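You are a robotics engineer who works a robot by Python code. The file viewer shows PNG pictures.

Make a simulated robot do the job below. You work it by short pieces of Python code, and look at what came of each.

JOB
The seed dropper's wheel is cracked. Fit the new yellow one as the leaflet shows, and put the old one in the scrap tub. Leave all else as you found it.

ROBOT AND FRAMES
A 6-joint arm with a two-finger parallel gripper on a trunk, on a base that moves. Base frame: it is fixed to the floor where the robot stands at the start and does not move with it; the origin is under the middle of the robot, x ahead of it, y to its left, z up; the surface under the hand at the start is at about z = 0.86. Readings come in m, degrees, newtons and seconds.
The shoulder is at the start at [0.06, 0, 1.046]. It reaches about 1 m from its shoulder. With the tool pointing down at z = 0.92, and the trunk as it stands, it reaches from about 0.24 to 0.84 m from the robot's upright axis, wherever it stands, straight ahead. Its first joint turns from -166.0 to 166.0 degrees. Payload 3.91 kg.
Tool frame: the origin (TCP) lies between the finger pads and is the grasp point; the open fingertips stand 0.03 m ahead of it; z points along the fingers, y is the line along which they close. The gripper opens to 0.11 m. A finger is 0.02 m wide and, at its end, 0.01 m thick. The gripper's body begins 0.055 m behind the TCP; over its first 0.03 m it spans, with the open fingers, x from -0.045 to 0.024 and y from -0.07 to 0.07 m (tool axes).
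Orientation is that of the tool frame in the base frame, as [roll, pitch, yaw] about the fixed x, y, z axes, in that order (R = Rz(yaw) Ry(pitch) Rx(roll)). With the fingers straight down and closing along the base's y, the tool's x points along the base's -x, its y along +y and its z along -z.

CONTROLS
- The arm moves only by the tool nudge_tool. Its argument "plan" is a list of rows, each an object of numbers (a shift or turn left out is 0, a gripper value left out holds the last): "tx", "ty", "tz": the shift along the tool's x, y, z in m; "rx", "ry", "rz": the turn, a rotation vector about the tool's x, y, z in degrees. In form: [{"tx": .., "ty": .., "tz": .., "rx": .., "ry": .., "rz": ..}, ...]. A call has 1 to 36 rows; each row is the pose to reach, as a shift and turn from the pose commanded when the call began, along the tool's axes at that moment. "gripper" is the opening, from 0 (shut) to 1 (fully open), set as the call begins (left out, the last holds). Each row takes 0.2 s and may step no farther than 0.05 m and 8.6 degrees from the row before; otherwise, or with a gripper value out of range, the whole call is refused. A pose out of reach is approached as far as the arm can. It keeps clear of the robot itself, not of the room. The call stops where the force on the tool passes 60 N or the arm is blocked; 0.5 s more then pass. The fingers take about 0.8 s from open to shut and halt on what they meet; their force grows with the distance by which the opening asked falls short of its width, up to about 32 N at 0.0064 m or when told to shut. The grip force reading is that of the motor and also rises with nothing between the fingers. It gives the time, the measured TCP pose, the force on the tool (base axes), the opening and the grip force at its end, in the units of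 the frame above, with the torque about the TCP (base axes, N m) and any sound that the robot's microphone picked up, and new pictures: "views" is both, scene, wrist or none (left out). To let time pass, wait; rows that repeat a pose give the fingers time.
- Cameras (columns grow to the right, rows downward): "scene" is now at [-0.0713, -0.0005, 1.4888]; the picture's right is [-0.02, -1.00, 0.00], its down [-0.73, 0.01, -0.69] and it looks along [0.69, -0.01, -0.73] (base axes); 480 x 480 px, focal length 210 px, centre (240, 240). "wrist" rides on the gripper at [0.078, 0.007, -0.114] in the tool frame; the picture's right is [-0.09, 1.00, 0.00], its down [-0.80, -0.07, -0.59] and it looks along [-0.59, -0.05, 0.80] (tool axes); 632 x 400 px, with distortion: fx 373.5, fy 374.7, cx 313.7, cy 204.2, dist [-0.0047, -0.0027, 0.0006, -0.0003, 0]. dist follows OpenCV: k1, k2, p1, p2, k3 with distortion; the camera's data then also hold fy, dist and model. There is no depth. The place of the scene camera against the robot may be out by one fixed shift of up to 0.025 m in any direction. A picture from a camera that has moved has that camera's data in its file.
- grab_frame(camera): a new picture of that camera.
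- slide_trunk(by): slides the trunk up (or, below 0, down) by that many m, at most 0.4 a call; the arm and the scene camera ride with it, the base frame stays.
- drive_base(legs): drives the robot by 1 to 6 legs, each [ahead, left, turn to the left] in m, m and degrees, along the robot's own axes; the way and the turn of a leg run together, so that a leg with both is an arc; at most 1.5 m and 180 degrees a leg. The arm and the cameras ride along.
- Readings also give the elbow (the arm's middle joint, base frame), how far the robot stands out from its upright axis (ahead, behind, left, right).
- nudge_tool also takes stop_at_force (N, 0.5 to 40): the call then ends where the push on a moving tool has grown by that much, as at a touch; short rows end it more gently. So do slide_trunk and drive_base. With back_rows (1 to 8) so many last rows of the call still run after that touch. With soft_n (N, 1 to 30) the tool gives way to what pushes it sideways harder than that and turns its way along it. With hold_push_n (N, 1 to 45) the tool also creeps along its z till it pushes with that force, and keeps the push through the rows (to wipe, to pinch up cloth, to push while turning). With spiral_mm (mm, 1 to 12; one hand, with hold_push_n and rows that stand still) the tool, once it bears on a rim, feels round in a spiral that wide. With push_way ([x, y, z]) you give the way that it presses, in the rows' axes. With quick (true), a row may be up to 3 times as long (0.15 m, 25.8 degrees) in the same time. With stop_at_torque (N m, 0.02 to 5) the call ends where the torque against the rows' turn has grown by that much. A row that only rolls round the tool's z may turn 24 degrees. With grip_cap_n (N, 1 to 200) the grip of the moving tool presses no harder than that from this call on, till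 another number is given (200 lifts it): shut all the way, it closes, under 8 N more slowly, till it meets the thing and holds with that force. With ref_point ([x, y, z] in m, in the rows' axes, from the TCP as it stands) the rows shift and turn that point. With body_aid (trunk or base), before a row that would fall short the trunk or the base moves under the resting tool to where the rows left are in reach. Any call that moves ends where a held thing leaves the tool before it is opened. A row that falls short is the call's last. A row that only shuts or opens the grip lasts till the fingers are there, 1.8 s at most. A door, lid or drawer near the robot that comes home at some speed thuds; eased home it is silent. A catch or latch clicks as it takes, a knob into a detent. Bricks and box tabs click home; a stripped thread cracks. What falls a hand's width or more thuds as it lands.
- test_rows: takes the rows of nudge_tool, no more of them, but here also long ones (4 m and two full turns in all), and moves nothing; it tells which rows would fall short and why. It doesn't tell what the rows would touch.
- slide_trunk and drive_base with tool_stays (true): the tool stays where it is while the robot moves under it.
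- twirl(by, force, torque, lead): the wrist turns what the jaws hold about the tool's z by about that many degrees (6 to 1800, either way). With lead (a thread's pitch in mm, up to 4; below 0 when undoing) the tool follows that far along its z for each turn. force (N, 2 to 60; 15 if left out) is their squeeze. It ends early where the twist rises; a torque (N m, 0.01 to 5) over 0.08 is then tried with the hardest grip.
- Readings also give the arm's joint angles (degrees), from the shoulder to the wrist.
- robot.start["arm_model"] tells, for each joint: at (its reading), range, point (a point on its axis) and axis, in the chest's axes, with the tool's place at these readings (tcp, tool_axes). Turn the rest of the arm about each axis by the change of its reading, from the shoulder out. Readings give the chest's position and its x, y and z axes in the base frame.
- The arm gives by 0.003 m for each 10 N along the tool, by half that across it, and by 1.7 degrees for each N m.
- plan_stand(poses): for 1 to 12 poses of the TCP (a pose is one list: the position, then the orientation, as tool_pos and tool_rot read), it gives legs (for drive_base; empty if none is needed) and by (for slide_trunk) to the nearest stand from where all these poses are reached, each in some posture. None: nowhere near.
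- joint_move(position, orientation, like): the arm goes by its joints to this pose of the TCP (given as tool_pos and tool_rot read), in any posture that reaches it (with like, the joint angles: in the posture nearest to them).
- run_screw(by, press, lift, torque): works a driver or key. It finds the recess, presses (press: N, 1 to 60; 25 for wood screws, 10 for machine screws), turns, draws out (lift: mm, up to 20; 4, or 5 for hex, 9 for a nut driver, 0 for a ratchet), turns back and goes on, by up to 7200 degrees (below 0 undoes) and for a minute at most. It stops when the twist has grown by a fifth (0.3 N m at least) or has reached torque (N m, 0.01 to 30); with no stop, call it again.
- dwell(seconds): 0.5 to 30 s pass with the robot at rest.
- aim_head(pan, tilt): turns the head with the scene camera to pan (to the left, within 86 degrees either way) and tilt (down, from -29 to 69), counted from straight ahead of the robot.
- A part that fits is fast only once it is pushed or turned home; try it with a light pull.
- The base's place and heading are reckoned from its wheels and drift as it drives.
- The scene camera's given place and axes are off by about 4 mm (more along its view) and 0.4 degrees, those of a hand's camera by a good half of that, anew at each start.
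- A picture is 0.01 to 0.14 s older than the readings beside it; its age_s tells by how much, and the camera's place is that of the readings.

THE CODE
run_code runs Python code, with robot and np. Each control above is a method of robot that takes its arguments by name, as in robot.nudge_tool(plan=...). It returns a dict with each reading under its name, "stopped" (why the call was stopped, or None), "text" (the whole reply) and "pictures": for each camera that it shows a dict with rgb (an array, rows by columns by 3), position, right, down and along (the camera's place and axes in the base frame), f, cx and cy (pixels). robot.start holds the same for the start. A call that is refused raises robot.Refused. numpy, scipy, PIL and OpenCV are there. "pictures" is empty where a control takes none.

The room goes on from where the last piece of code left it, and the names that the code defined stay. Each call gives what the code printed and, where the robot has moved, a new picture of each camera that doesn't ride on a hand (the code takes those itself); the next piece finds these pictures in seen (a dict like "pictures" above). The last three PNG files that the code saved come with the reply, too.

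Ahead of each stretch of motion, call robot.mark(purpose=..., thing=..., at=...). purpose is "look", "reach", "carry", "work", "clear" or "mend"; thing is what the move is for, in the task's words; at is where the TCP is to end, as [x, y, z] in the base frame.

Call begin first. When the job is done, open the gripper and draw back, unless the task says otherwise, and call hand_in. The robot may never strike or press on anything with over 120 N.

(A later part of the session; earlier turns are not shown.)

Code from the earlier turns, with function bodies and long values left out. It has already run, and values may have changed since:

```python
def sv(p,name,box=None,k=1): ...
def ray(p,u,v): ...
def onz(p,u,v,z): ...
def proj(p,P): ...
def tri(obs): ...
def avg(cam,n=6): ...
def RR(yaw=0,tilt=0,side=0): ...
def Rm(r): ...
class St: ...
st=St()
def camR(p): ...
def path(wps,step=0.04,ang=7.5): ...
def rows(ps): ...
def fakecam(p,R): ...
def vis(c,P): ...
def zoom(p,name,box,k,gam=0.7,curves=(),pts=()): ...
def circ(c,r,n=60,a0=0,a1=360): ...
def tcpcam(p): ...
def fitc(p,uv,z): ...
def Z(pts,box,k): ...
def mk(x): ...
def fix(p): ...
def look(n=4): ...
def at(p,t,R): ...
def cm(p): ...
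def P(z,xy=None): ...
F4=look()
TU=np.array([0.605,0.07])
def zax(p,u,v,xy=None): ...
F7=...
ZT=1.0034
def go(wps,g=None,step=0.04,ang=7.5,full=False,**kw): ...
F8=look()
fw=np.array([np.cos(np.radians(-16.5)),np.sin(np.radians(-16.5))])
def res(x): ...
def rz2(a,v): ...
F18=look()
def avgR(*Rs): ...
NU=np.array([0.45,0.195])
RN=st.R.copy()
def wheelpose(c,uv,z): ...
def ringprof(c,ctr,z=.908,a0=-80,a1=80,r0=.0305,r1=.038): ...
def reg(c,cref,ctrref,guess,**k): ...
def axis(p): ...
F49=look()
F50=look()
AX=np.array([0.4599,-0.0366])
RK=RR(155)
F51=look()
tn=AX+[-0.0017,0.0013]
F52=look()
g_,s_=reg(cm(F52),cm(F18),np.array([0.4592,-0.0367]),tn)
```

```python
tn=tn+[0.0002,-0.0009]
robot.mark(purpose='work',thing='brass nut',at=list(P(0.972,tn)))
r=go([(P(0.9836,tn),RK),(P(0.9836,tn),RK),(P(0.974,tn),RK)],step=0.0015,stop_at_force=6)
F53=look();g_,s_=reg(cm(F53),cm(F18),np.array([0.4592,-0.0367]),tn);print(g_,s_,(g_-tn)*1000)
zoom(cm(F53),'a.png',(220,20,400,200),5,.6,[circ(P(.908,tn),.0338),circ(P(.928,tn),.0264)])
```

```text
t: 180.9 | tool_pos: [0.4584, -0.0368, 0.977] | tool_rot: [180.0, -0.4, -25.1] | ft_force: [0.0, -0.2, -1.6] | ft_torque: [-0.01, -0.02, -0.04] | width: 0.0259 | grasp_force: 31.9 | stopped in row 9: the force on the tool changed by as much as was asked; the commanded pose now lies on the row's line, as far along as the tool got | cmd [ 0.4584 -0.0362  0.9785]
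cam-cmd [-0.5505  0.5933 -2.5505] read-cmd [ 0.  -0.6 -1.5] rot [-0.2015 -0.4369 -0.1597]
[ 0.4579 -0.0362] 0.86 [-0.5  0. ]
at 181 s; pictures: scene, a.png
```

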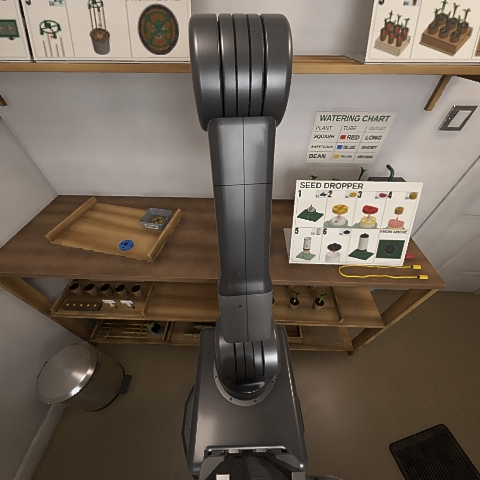

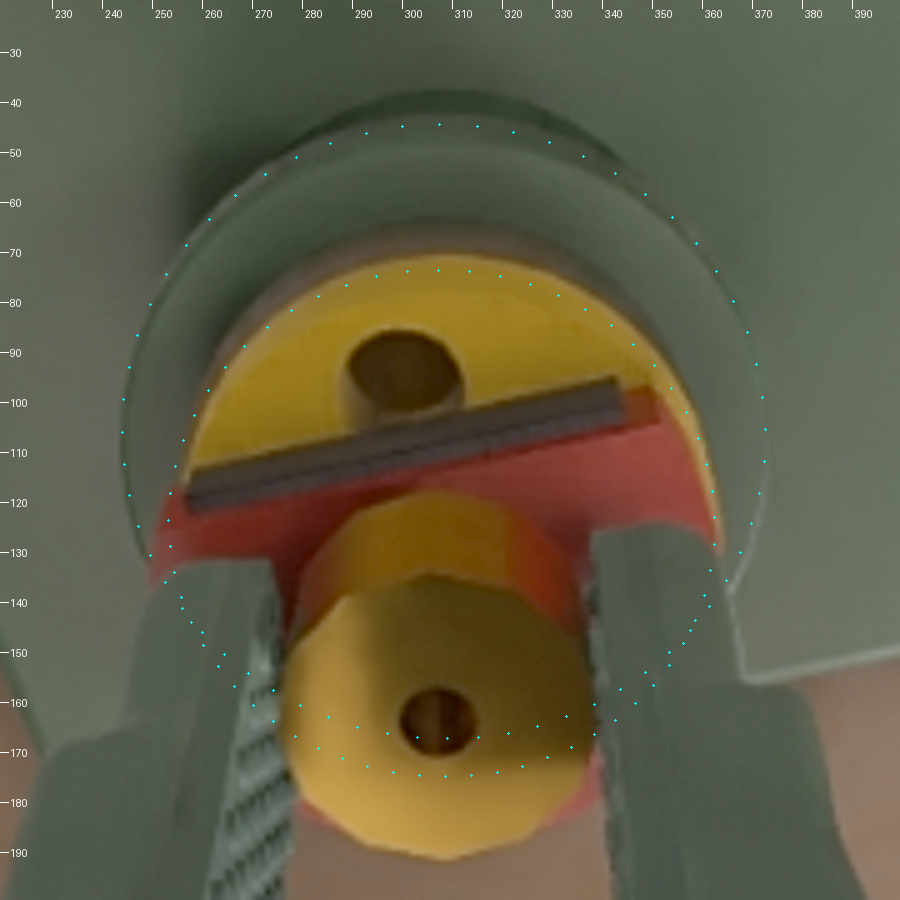

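```python
ta=np.array([0.4596,-0.0364]);w=[(P(0.9765,tn),RK)]
for s in np.linspace(0,1,22)[1:]:
    w.append((P(0.9765-0.0005*s,tn+(ta-tn)*s),RR(155-171.5*s)))
r=go(w,ang=8.5,stop_at_torque=0.3)
F54=look();axis(F54)
zoom(cm(F54),'a.png',(200,0,430,220),5,.7)
```

```text
t: 185.7 | tool_pos: [0.4587, -0.0369, 0.9765] | tool_rot: [-179.8, 0.0, 163.5] | ft_force: [-2.8, 0.1, 4.0] | ft_torque: [-0.03, -0.03, 0.01] | width: 0.0259 | grasp_force: 32.0 | cmd [ 0.4596 -0.0364  0.976 ]
cam-cmd [-1.3996 -0.2757 -0.4251] read-cmd [-0.9 -0.5  0.5] rot [-0.2083  0.0196  0.0805]
axis [ 0.4603 -0.0363] 0.93 0.81
at 186 s; pictures: scene, a.png
```

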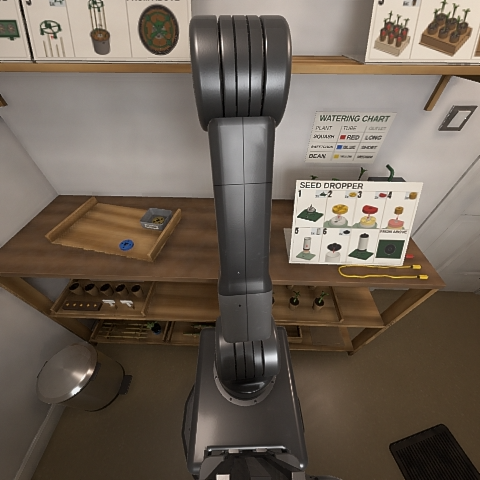

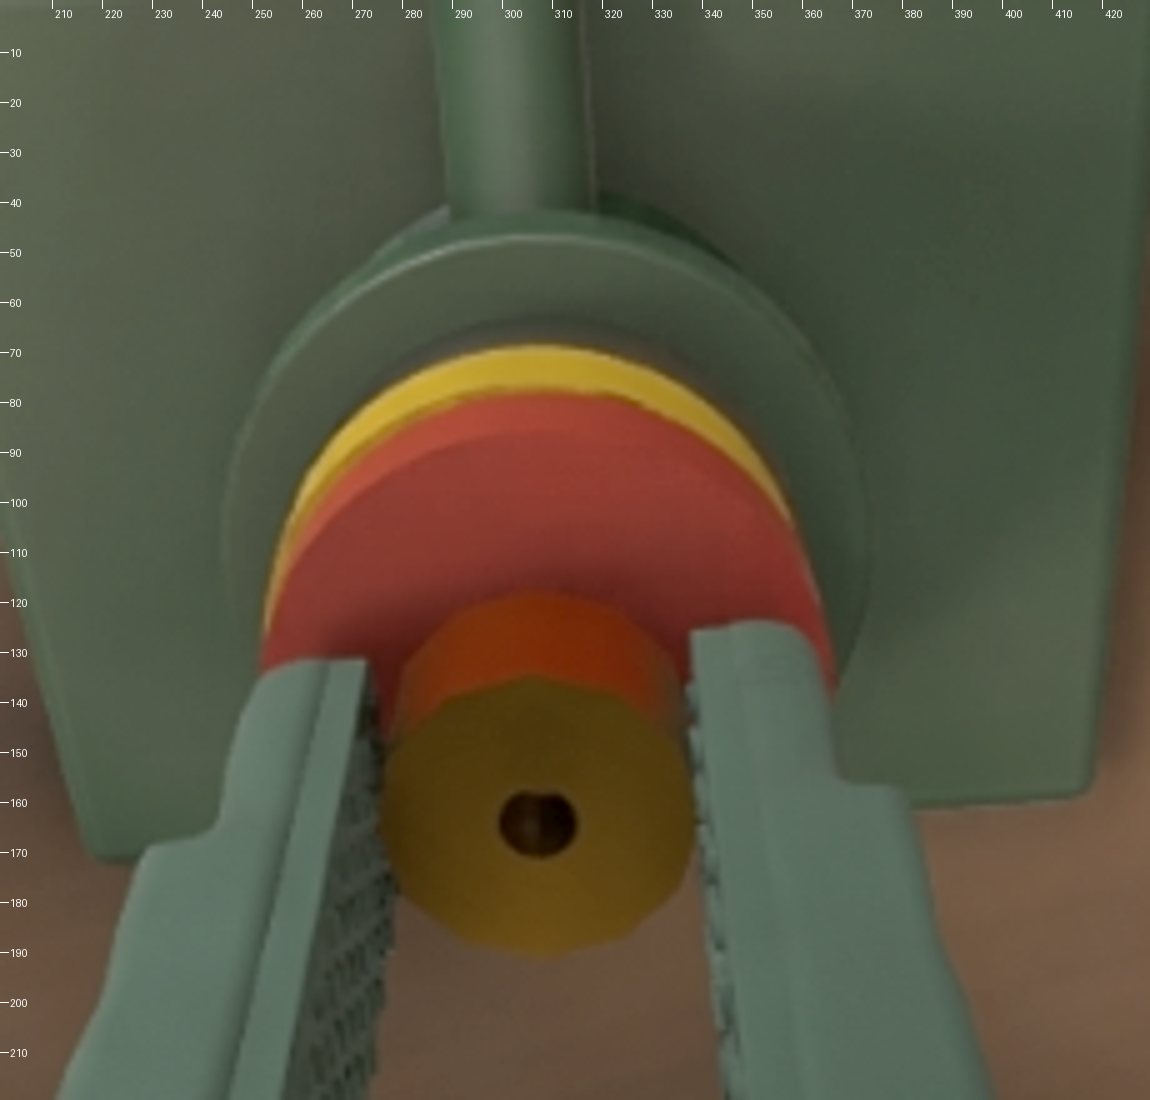

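```python
r=robot.twirl(by=900,force=15,lead=1.0,torque=0.3);st.last=r;print(r['text'])
F55=look();zoom(F55,'a.png',(200,0,430,220),5,.7)
```

```text
t: 224.8
tool_pos: [0.4603, -0.036, 0.9756]
tool_rot: [-179.9, 0.9, 163.6]
ft_force: [-0.8, -0.8, 0.3]
mean force: [-1.36, -0.4, -0.96]
ft_torque: [-0.01, 0.02, -0.05]
width: 0.0413
grasp_force: 0.1
joint angles: [-4.4, 26.9, 0.0, 103.6, -0.6, 48.7, 21.2]
elbow: [0.2068, 0.0099, 1.4502]
trunk travel left (down, up): [-0.461, 0.079]
robot x, y, heading: [-0.0001, 0.0015, -0.1]
stands out: [0.506, 0.28, 0.28, 0.28]
chest position: [0.0009, -0.0007, 1.0459]
chest axes: [[1.0, 0.0, -0.0008], [0.0, 1.0, 0.0], [0.0008, 0.0, 1.0]]
head pan, tilt: [-1.1, 46.5]
fingers rolled: 900.0
strokes: 7
cam-cmd [-1.4953  0.9345 -0.7782] read-cmd [ 0.7  0.4 -0.4] rot [-0.3606 -0.8099  0.0134]
at 225 s; pictures: scene, a.png
```

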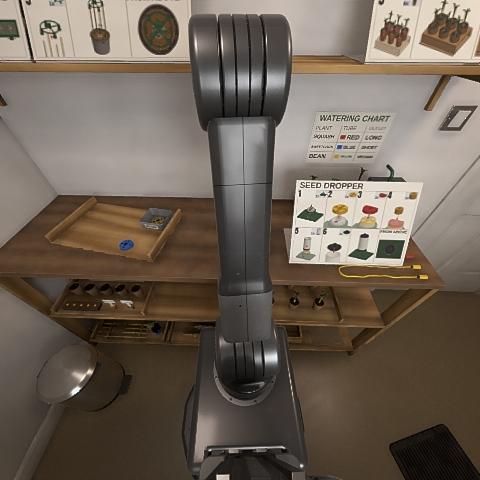

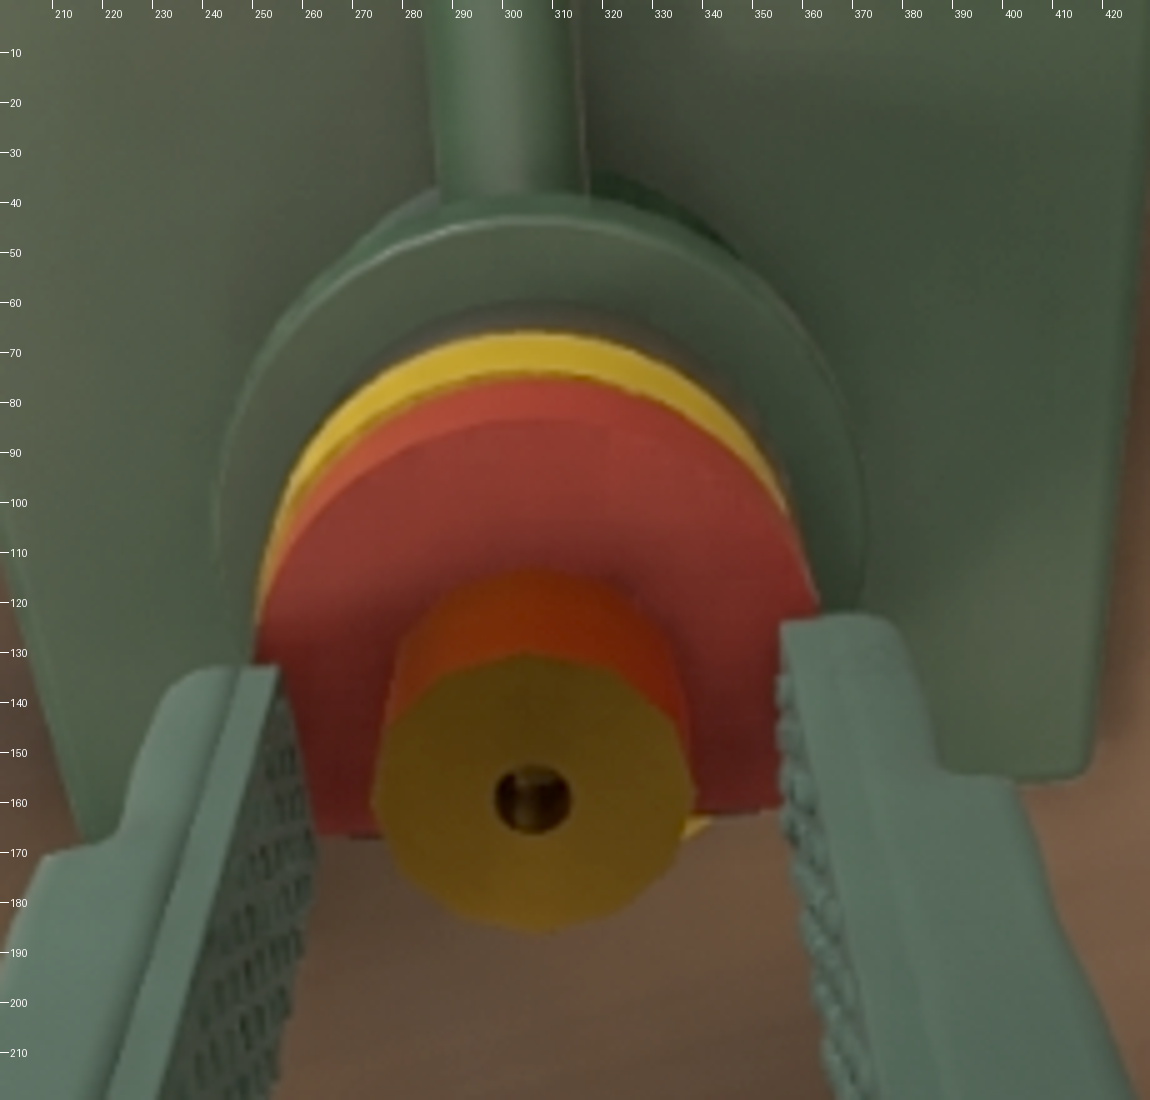

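```python
r=robot.twirl(by=900,force=15,lead=1.0,torque=0.3);st.last=r;print(r['text'])
F56=look();zoom(F56,'a.png',(200,0,430,220),5,.7)
```

```text
t: 253.4
tool_pos: [0.4573, -0.0354, 0.9751]
tool_rot: [-179.6, 0.5, -136.4]
ft_force: [0.5, 0.9, -1.3]
mean force: [0.36, -0.12, -0.9]
ft_torque: [0.01, 0.02, 0.01]
width: 0.0414
grasp_force: 0.1
joint angles: [-4.2, 26.8, 0.0, 103.6, -0.1, 49.0, -39.5]
elbow: [0.2068, 0.0099, 1.4502]
trunk travel left (down, up): [-0.461, 0.079]
robot x, y, heading: [-0.0001, 0.0015, -0.1]
stands out: [0.513, 0.28, 0.28, 0.28]
chest position: [0.0008, -0.0007, 1.0459]
chest axes: [[1.0, 0.0, -0.0008], [0.0, 1.0, 0.0], [0.0008, 0.0, 1.0]]
head pan, tilt: [-1.1, 46.5]
fingers rolled: 358.0
strokes: 6
stopped: the twist at the wrist rose to the torque asked for
cam-cmd [-0.6872  0.6144 -0.8855] read-cmd [-2.3  1.  -0.9] rot [-0.3696 -0.6822 60.0622]
at 253 s; pictures: scene, a.png
```

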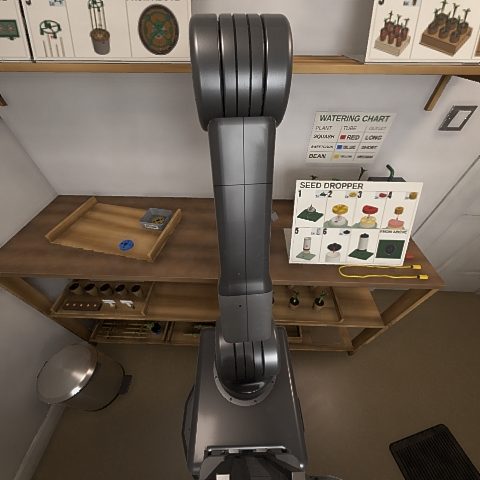

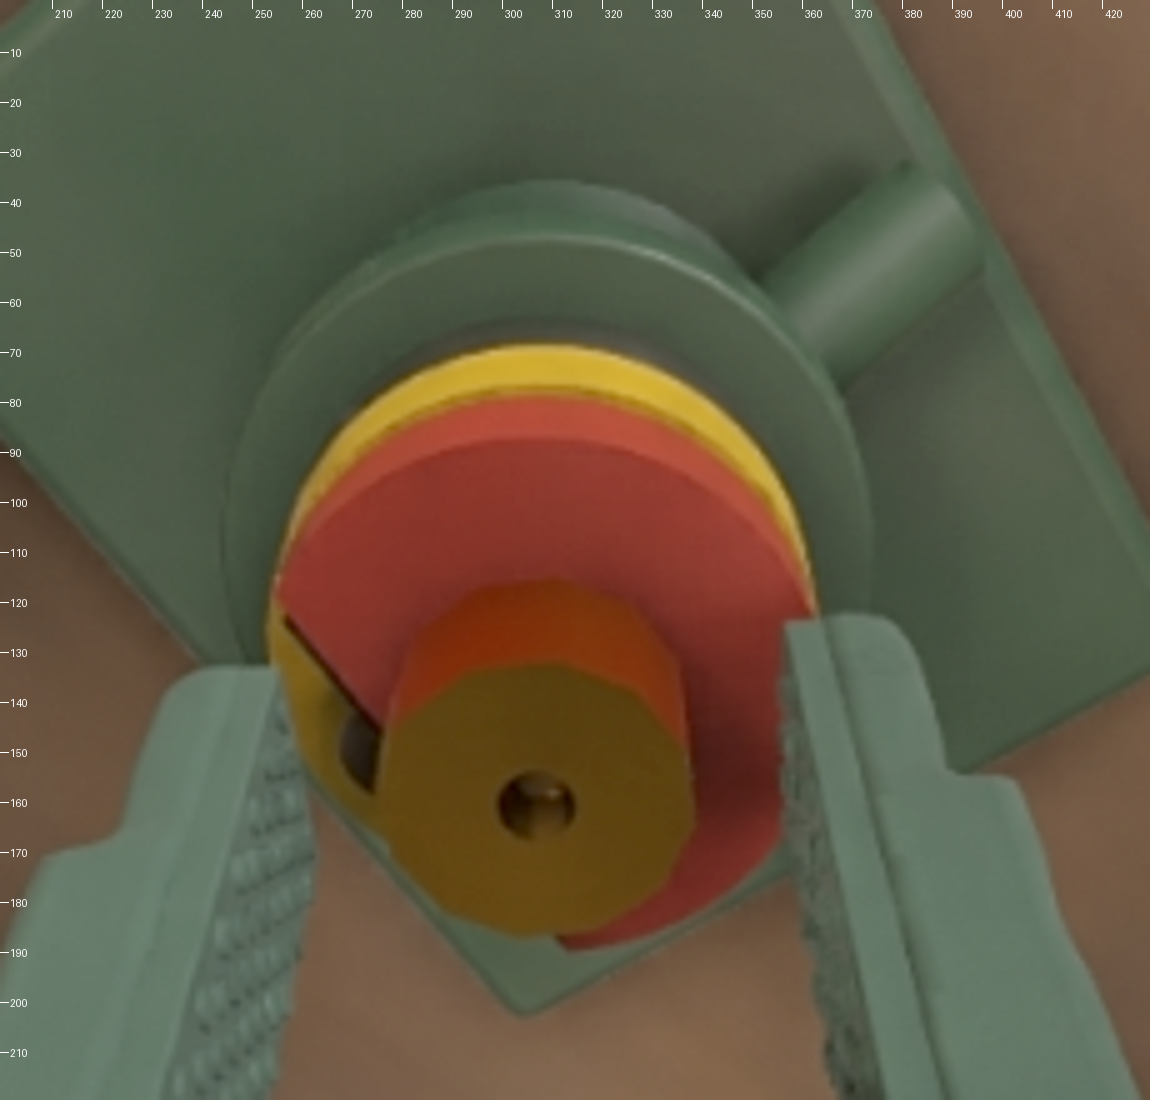

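```python
st.R=avgR(Rm(r),F56['R']);st.p=(np.array(r['tool_pos'])+F56['tcp'])/2+[0.0005,0,-0.0005];BIAS=np.array([-0.0005,0,0.0005])
RD=RR(-16.5)
robot.mark(purpose='clear',thing='brass nut',at=list(P(1.005)))
r=go([(P(1.005,st.p[:2]),None,0.016)],g=0.045)
robot.mark(purpose='reach',thing='seed dropper tube with lid',at=list(P(ZT,TU)))
r=go([((0.51,0.0,1.04),RR(18)),(P(1.04,TU),RD)],step=0.03)
F57=look()
zoom(cm(F57),'a.png',(220,0,400,180),5,.6,[circ(P(.9705,TU),.03)]);zoom(cm(F8),'b.png',(220,0,400,180),5,.6,[circ(P(.9705,TU),.03)])
```

```text
t: 254.2 | tool_pos: [0.4576, -0.0369, 1.0068] | tool_rot: [-179.5, 0.6, -136.2] | ft_force: [-0.6, 0.5, -0.1] | ft_torque: [0.02, 0.0, -0.05] | width: 0.0446 | grasp_force: 0.0 | cmd [ 0.4586 -0.0356  1.005 ]
t: 256.4 | tool_pos: [0.6053, 0.0688, 1.0416] | tool_rot: [-179.8, 0.2, 163.3] | ft_force: [-0.3, 0.1, -0.6] | ft_torque: [-0.01, -0.03, -0.02] | width: 0.0446 | grasp_force: 0.0 | cmd [0.605 0.07  1.04 ]
cam-cmd [-0.0896 -0.0639  1.5652] read-cmd [ 0.3 -1.2  1.6] rot [-0.2754 -0.1753 -0.2782]
at 256 s; pictures: scene, a.png, b.png
```

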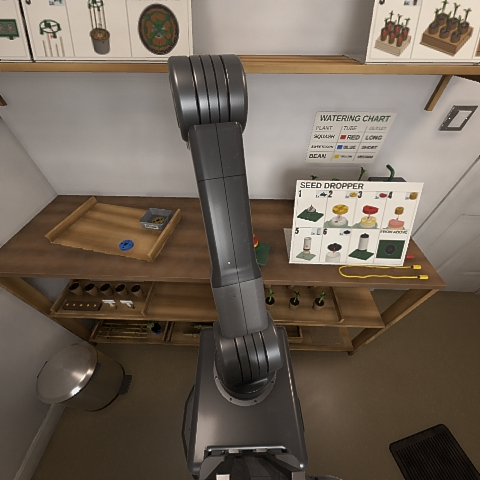

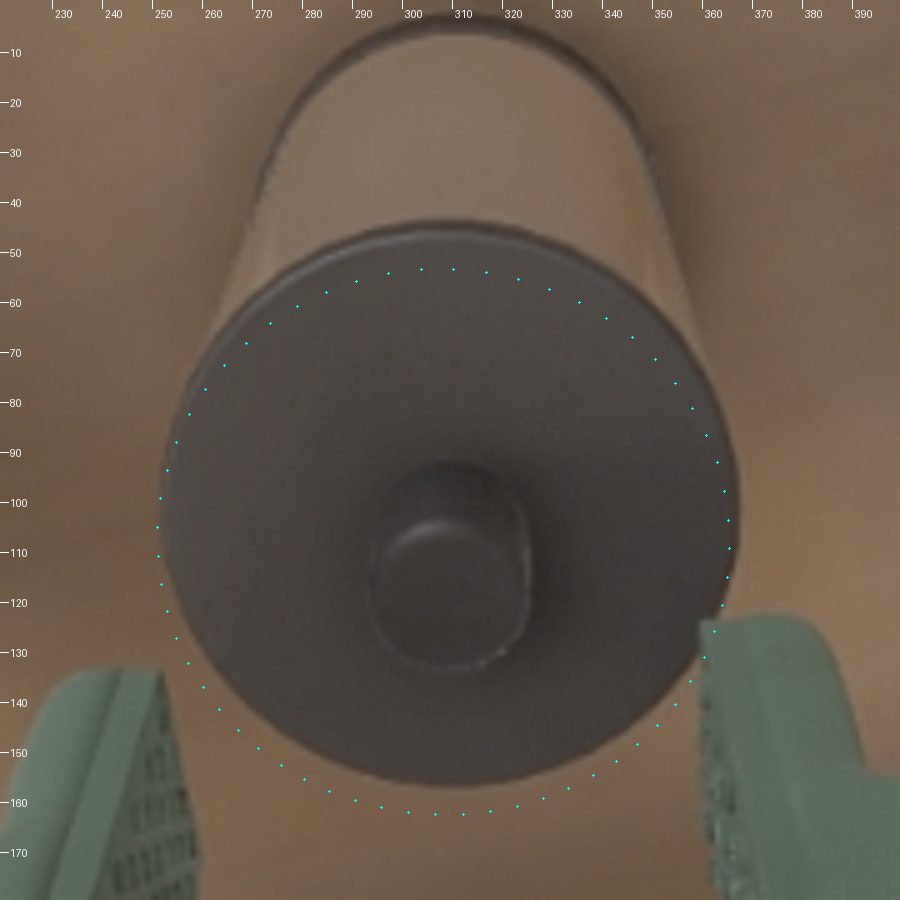

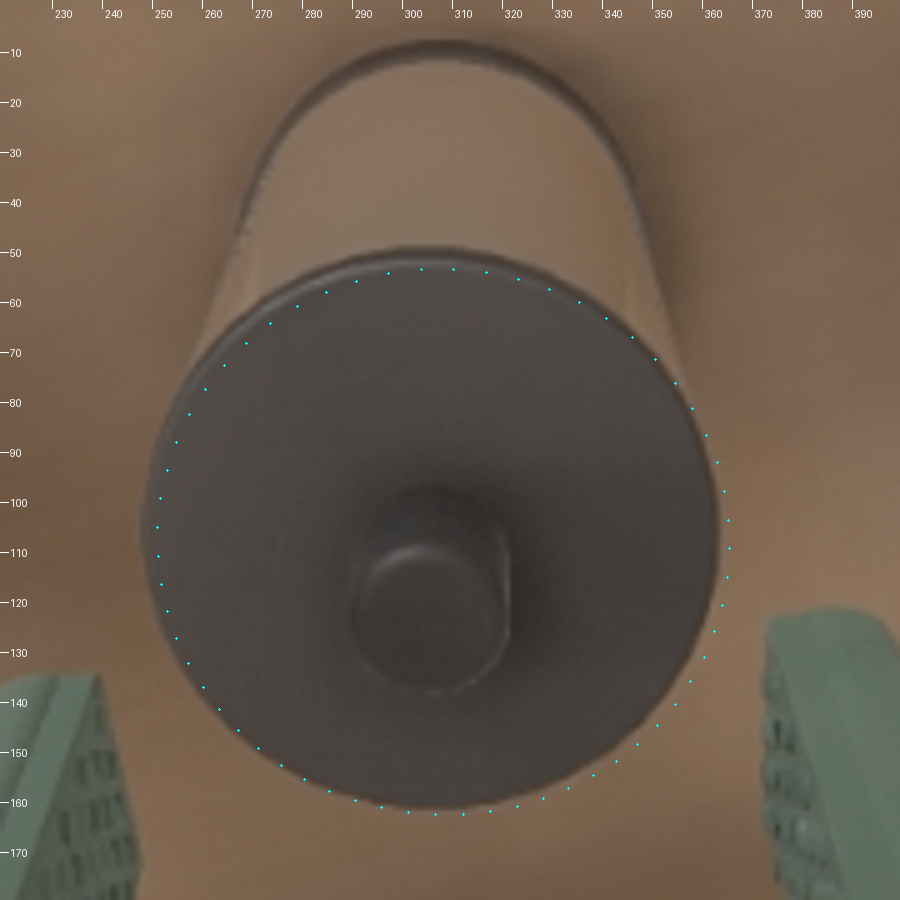

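```python
lf=np.array([-fw[1],fw[0]]);T2=TU-0.0023*fw+0.0005*lf
r=go([(P(1.016,T2),RD,0.012),(P(1.0025,T2),RD,0.005)],g=0.032)
r=go([(st.p,None)],g=0)
F58=look()
lid4=Z([(430,204),(156,475),(702,465),(430,710),(425,493),(430,623)],(200,20),4)+[(309,15.5),(262,58),(355,58)]
zoom(cm(F58),'a.png',(220,0,400,210),5,.6,pts=lid4);zoom(cm(F7),'b.png',(220,0,400,210),5,.6,pts=lid4)
```

```text
t: 257.8 | tool_pos: [0.6033, 0.0708, 1.0043] | tool_rot: [-179.8, 0.2, 163.4] | ft_force: [-0.2, -1.2, 5.5] | ft_torque: [-0.01, 0.06, 0.01] | width: 0.0323 | grasp_force: 0.1 | cmd [0.6029 0.0711 1.0025]
t: 258.6 | tool_pos: [0.6033, 0.0709, 1.0052] | tool_rot: [-179.8, 0.2, 163.4] | ft_force: [-1.1, -1.4, 6.9] | mean force: [-0.62, -1.11, 5.54] | ft_torque: [0.06, 0.07, 0.0] | width: 0.0143 | grasp_force: 31.8 | cmd [0.6029 0.0711 1.0025]
cam-cmd [-0.8902 -0.0828  3.3834] read-cmd [ 0.3633 -0.2326  2.7   ] rot [-0.306  -0.2594 -0.1363]
at 259 s; pictures: scene, a.png, b.png
```

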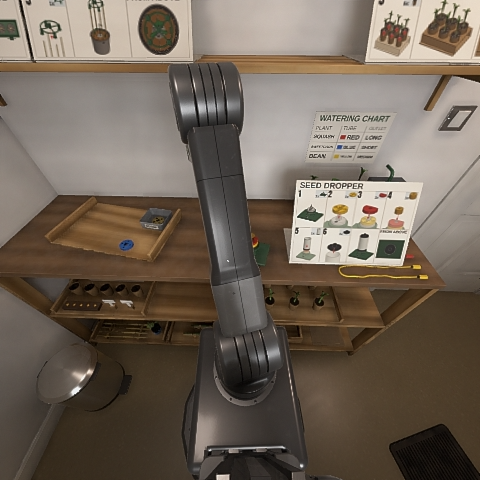

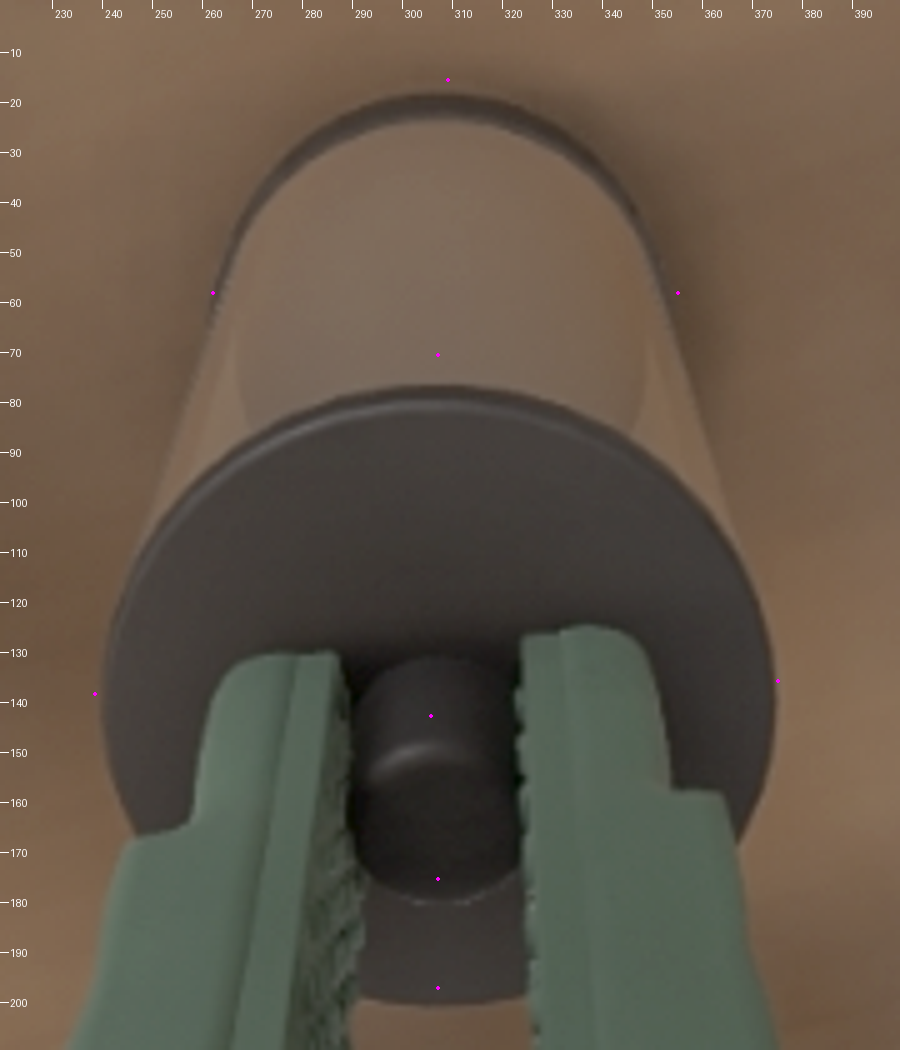

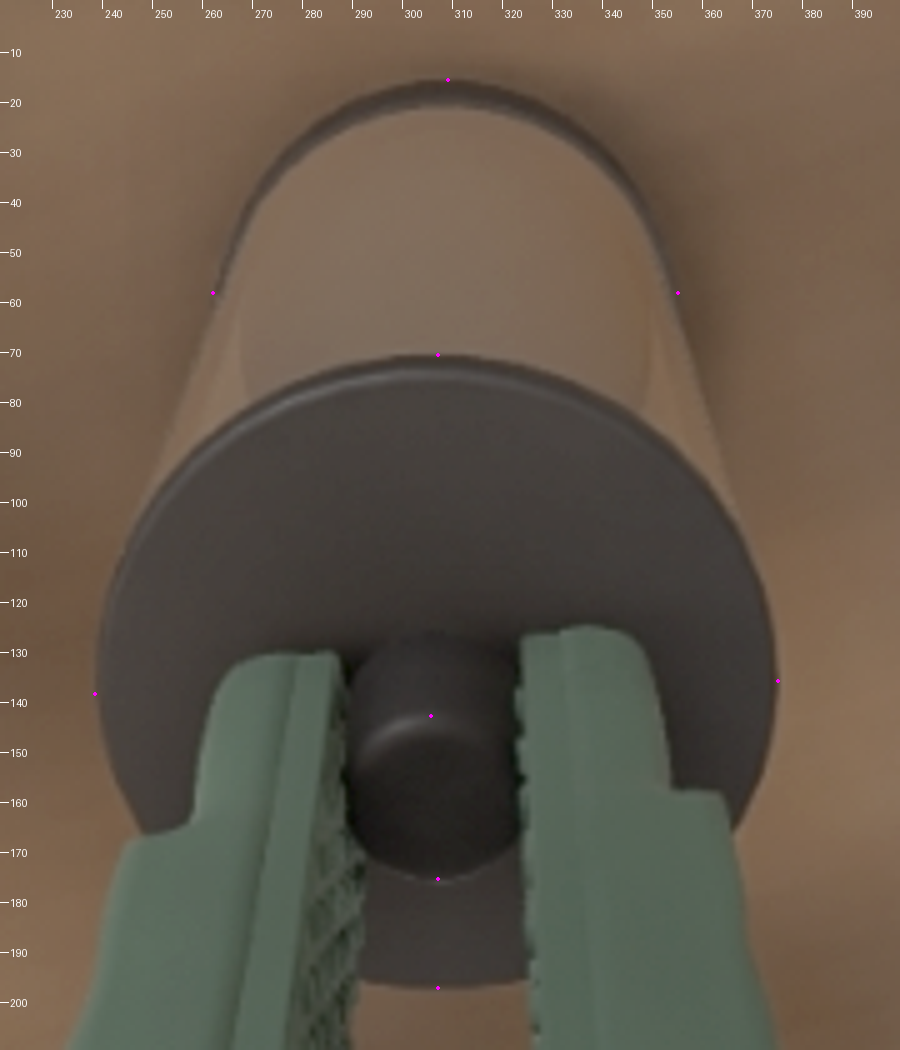

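```python
a4=axis(F4);o0=a4-F4['cmd'][0][:2];print('o0',o0*1000)
c7=at(F7,P(1.004,TU),RD)
def tubeoff(p):
    g,s=reg(at(p,P(1.004,TU),RD),c7,TU+o0,TU+o0,z=.859,a0=-60,a1=60,r0=.025,r1=.034);print('tube off',(g-TU)*1000,s);return g-TU
o=tubeoff(F58)
AX=np.array([0.4592,-0.0362]);tt=AX-o
robot.mark(purpose='carry',thing='seed dropper tube with lid',at=list(P(1.053,tt)))
r=go([(P(1.025,T2),RD,0.012),((0.59,0.06,1.07),RD),((0.54,0.022,1.122),RD),((0.49,-0.015,1.13),RD),(P(1.125,tt),RD,0.018),(P(1.105,tt),RD,0.008)],step=0.025)
F59=look();e=axis(F59)-(tt+o);print('err',e*1000)
zoom(cm(F59),'a.png',(245,0,375,110),8,.6,[circ(P(.908,tt+o),.0338),circ(P(.938,tt+o),.0264),circ(P(.96,tt+o),.031)])
```

```text
axis [ 0.4592 -0.037 ] 0.57 0.52
o0 [-2.  -0.2]
tube off [-0.8 -1.4] 0.97
t: 262.4 | tool_pos: [0.4571, -0.0354, 1.1065] | tool_rot: [-179.8, 0.2, 163.4] | ft_force: [0.1, 0.5, -0.6] | ft_torque: [0.0, 0.01, 0.02] | width: 0.0143 | grasp_force: 32.2 | cmd [ 0.46   -0.0348  1.105 ]
cam-cmd [-2.2384 -0.7345 -0.1421] read-cmd [-2.9 -0.6  1.5] rot [-0.3444 -0.2176 -0.1435]
axis [ 0.461  -0.0346] 0.56 0.46
err [1.8 1.6]
at 262 s; pictures: scene, a.png
```

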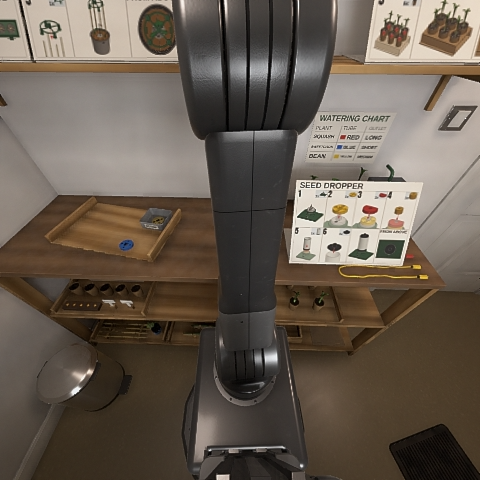

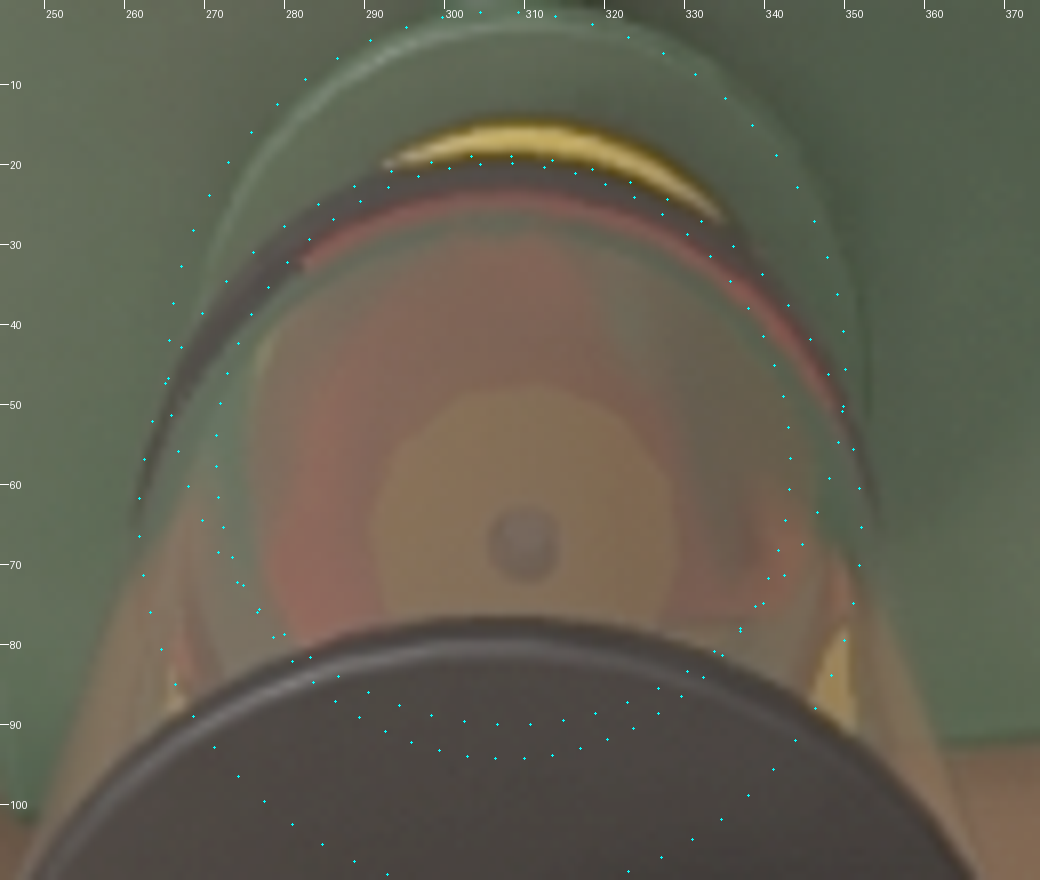

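```python
o=o+0.0005*lf
tt=tt+[0.0014,0.0008]
r=go([(P(1.10,tt),RD),(P(1.087,tt),RD)],step=0.005)
F60=look();e=axis(F60)-(tt+o);print('err',e*1000)
zoom(cm(F60),'a.png',(245,0,375,110),8,.6,[circ(P(.908,tt+o),.0338),circ(P(.954,tt+o),.0135,24),circ(P(.942,tt+o),.031)])
```

```text
t: 263.6 | tool_pos: [0.4608, -0.0352, 1.0861] | tool_rot: [-179.8, 0.2, 163.4] | ft_force: [0.1, 0.8, -0.9] | ft_torque: [0.02, -0.02, -0.03] | width: 0.0143 | grasp_force: 31.9 | cmd [ 0.4614 -0.034   1.087 ]
cam-cmd [-0.4643 -0.9154 -1.8556] read-cmd [-0.6 -1.2 -0.9] rot [-0.3058 -0.2224 -0.1935]
axis [ 0.4594 -0.035 ] 0.6 0.53
err [-1.342  -0.0794]
at 264 s; pictures: scene, a.png
```

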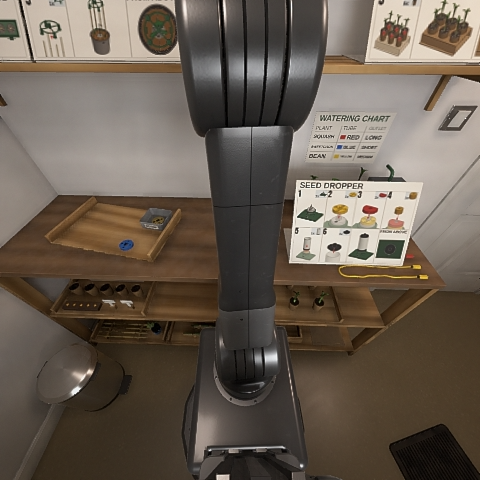

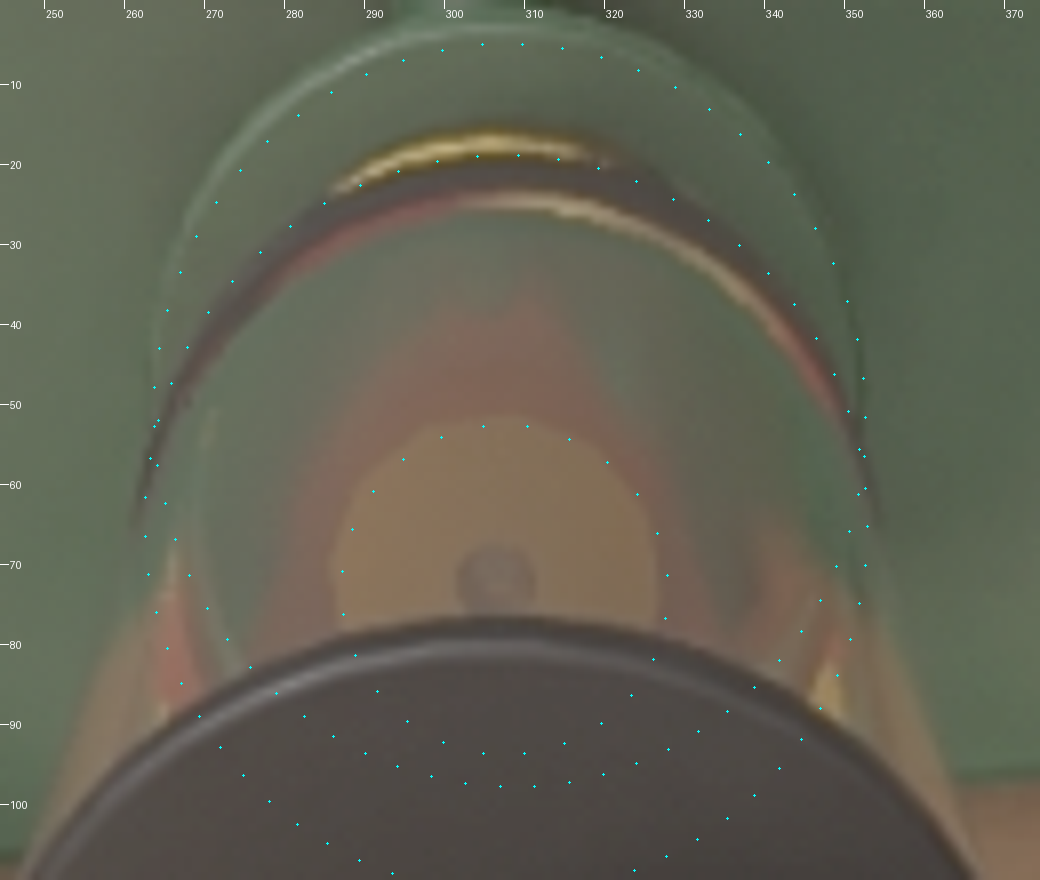

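```python
tt=tt+[-0.0008,-0.0001];BIAS=np.array([-0.0005,-0.0008,-0.0005])
robot.mark(purpose='work',thing='seed dropper tube with lid',at=list(P(1.053,tt)))
r=go([(P(1.086,tt),RD),(P(1.050,tt),RD)],step=0.0025,stop_at_force=5)
F61=look();e=axis(F61)-(tt+o);print('err',e*1000)
zoom(cm(F61),'a.png',(245,0,375,110),8,.6)
```

```text
t: 265.9 | tool_pos: [0.461, -0.0343, 1.0727] | tool_rot: [-179.8, 0.2, 163.4] | ft_force: [-0.1, -0.1, -0.3] | ft_torque: [-0.02, 0.01, -0.02] | width: 0.0143 | grasp_force: 31.8 | stopped in row 9: the force on the tool changed by as much as was asked; the commanded pose now lies on the row's line, as far along as the tool got | cmd [ 0.4606 -0.0341  1.0732]
cam-cmd [-2.5106 -0.9116  0.7921] read-cmd [ 0.4 -0.2 -0.5] rot [-0.317  -0.1723 -0.0944]
axis [ 0.4592 -0.0352] 0.7 0.61
err [-0.742  -0.1794]
at 266 s; pictures: scene, a.png
```

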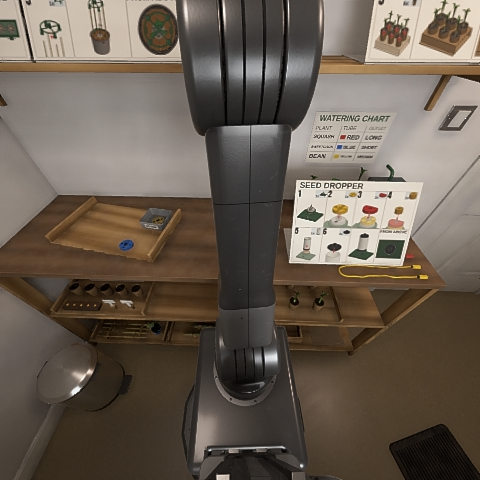

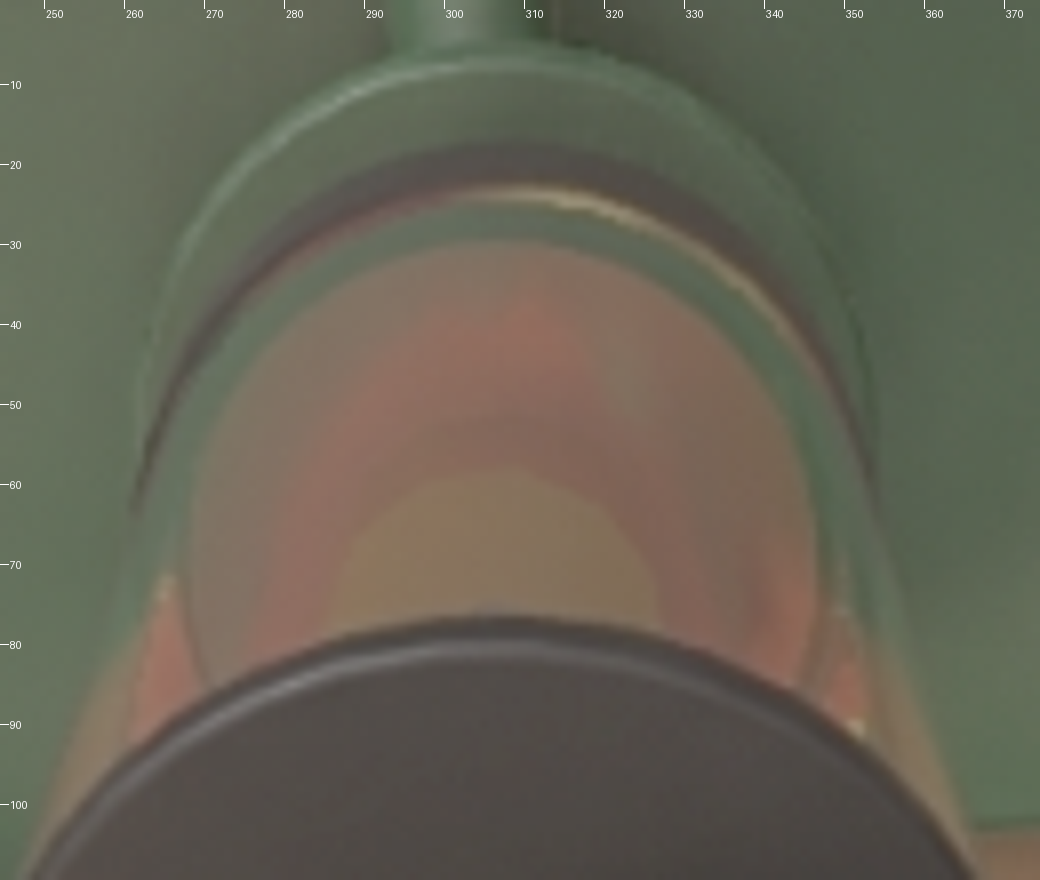

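```python
tt=tt-0.0012*fw-0.0004*lf
r=go([(P(1.0732,tt),RD),(P(1.050,tt),RD)],step=0.0025,stop_at_force=6)
F62=look();e=axis(F62)-(tt+o);print('err',e*1000)
zoom(cm(F62),'a.png',(245,0,375,100),9,.6)
```

```text
t: 268.6 | tool_pos: [0.4588, -0.0369, 1.0546] | tool_rot: [-179.8, 0.2, 163.4] | ft_force: [-2.2, -5.7, -3.1] | ft_torque: [-0.03, -0.03, -0.01] | width: 0.0146 | grasp_force: 31.8 | heard: snap | stopped in row 11: the force on the tool changed by as much as was asked; the commanded pose now lies on the row's line, as far along as the tool got | cmd [ 0.4593 -0.0341  1.0551]
cam-cmd [ 0.1591 -2.4775 -0.263 ] read-cmd [-0.5358 -2.7573 -0.5   ] rot [-0.3572 -0.272  -0.273 ]
axis [ 0.4591 -0.0335] 0.65 0.55
err [0.4222 1.5633]
at 269 s; pictures: scene, a.png
```

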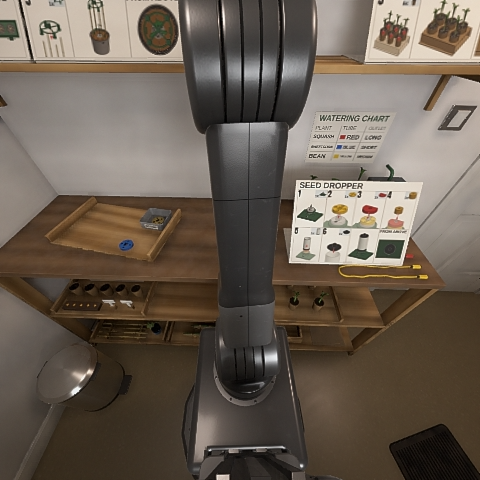

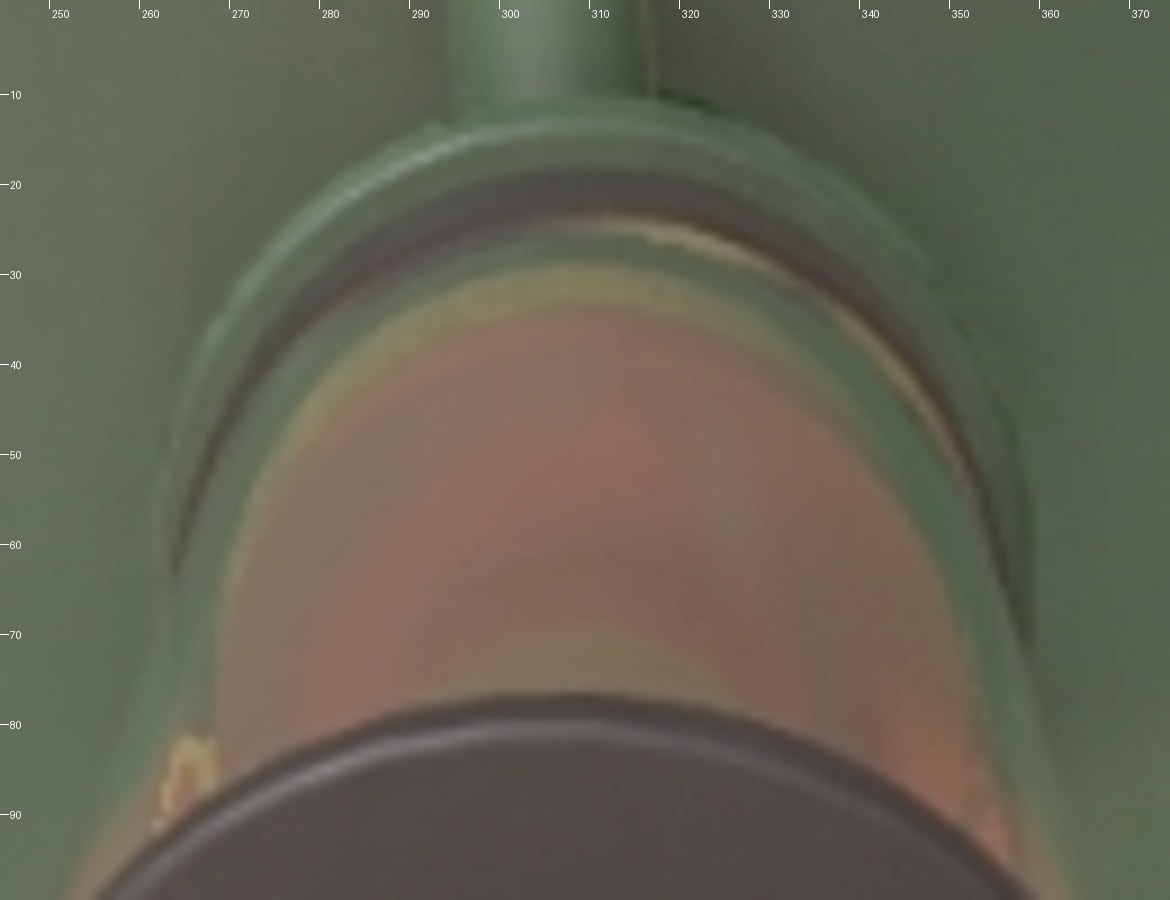

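```python
tt=tt+[-0.0003,-0.001]
r=go([(P(1.0545,tt),RD),(P(1.0505,tt),RD)],step=0.0015)
F63=look()
r=go([(P(1.0555,tt),RD),(P(1.0555,tt),RD),(P(1.0555,tt),RD)],step=0.0015)
F64=look()
zoom(cm(F63),'a.png',(245,0,375,100),9,.6);zoom(cm(F64),'b.png',(245,0,375,100),9,.6)
```

```text
t: 269.6 | tool_pos: [0.4586, -0.0364, 1.0543] | tool_rot: [-179.8, 0.2, 163.4] | ft_force: [-2.1, -1.0, 9.3] | ft_torque: [-0.02, 0.03, -0.02] | width: 0.0146 | grasp_force: 32.5 | heard: pop | cmd [ 0.459  -0.0351  1.0505]
cam-cmd [ 0.2998 -0.8841  4.1105] read-cmd [-0.4358 -1.2573  3.8   ] rot [-0.2918 -0.2775 -0.2228]
t: 271.0 | tool_pos: [0.458, -0.0359, 1.0559] | tool_rot: [180.0, 0.3, 163.4] | ft_force: [-0.6, -1.3, -0.6] | mean force: [-0.02, -0.64, -0.25] | ft_torque: [-0.1, 0.01, 0.0] | width: 0.0146 | grasp_force: 31.3 | cmd [ 0.459  -0.0351  1.0555]
cam-cmd [-1.6581 -2.0888 -0.5558] read-cmd [-1.0358 -0.7573  0.4   ] rot [-0.2673 -0.2394 -0.1819]
at 271 s; pictures: scene, a.png, b.png
```

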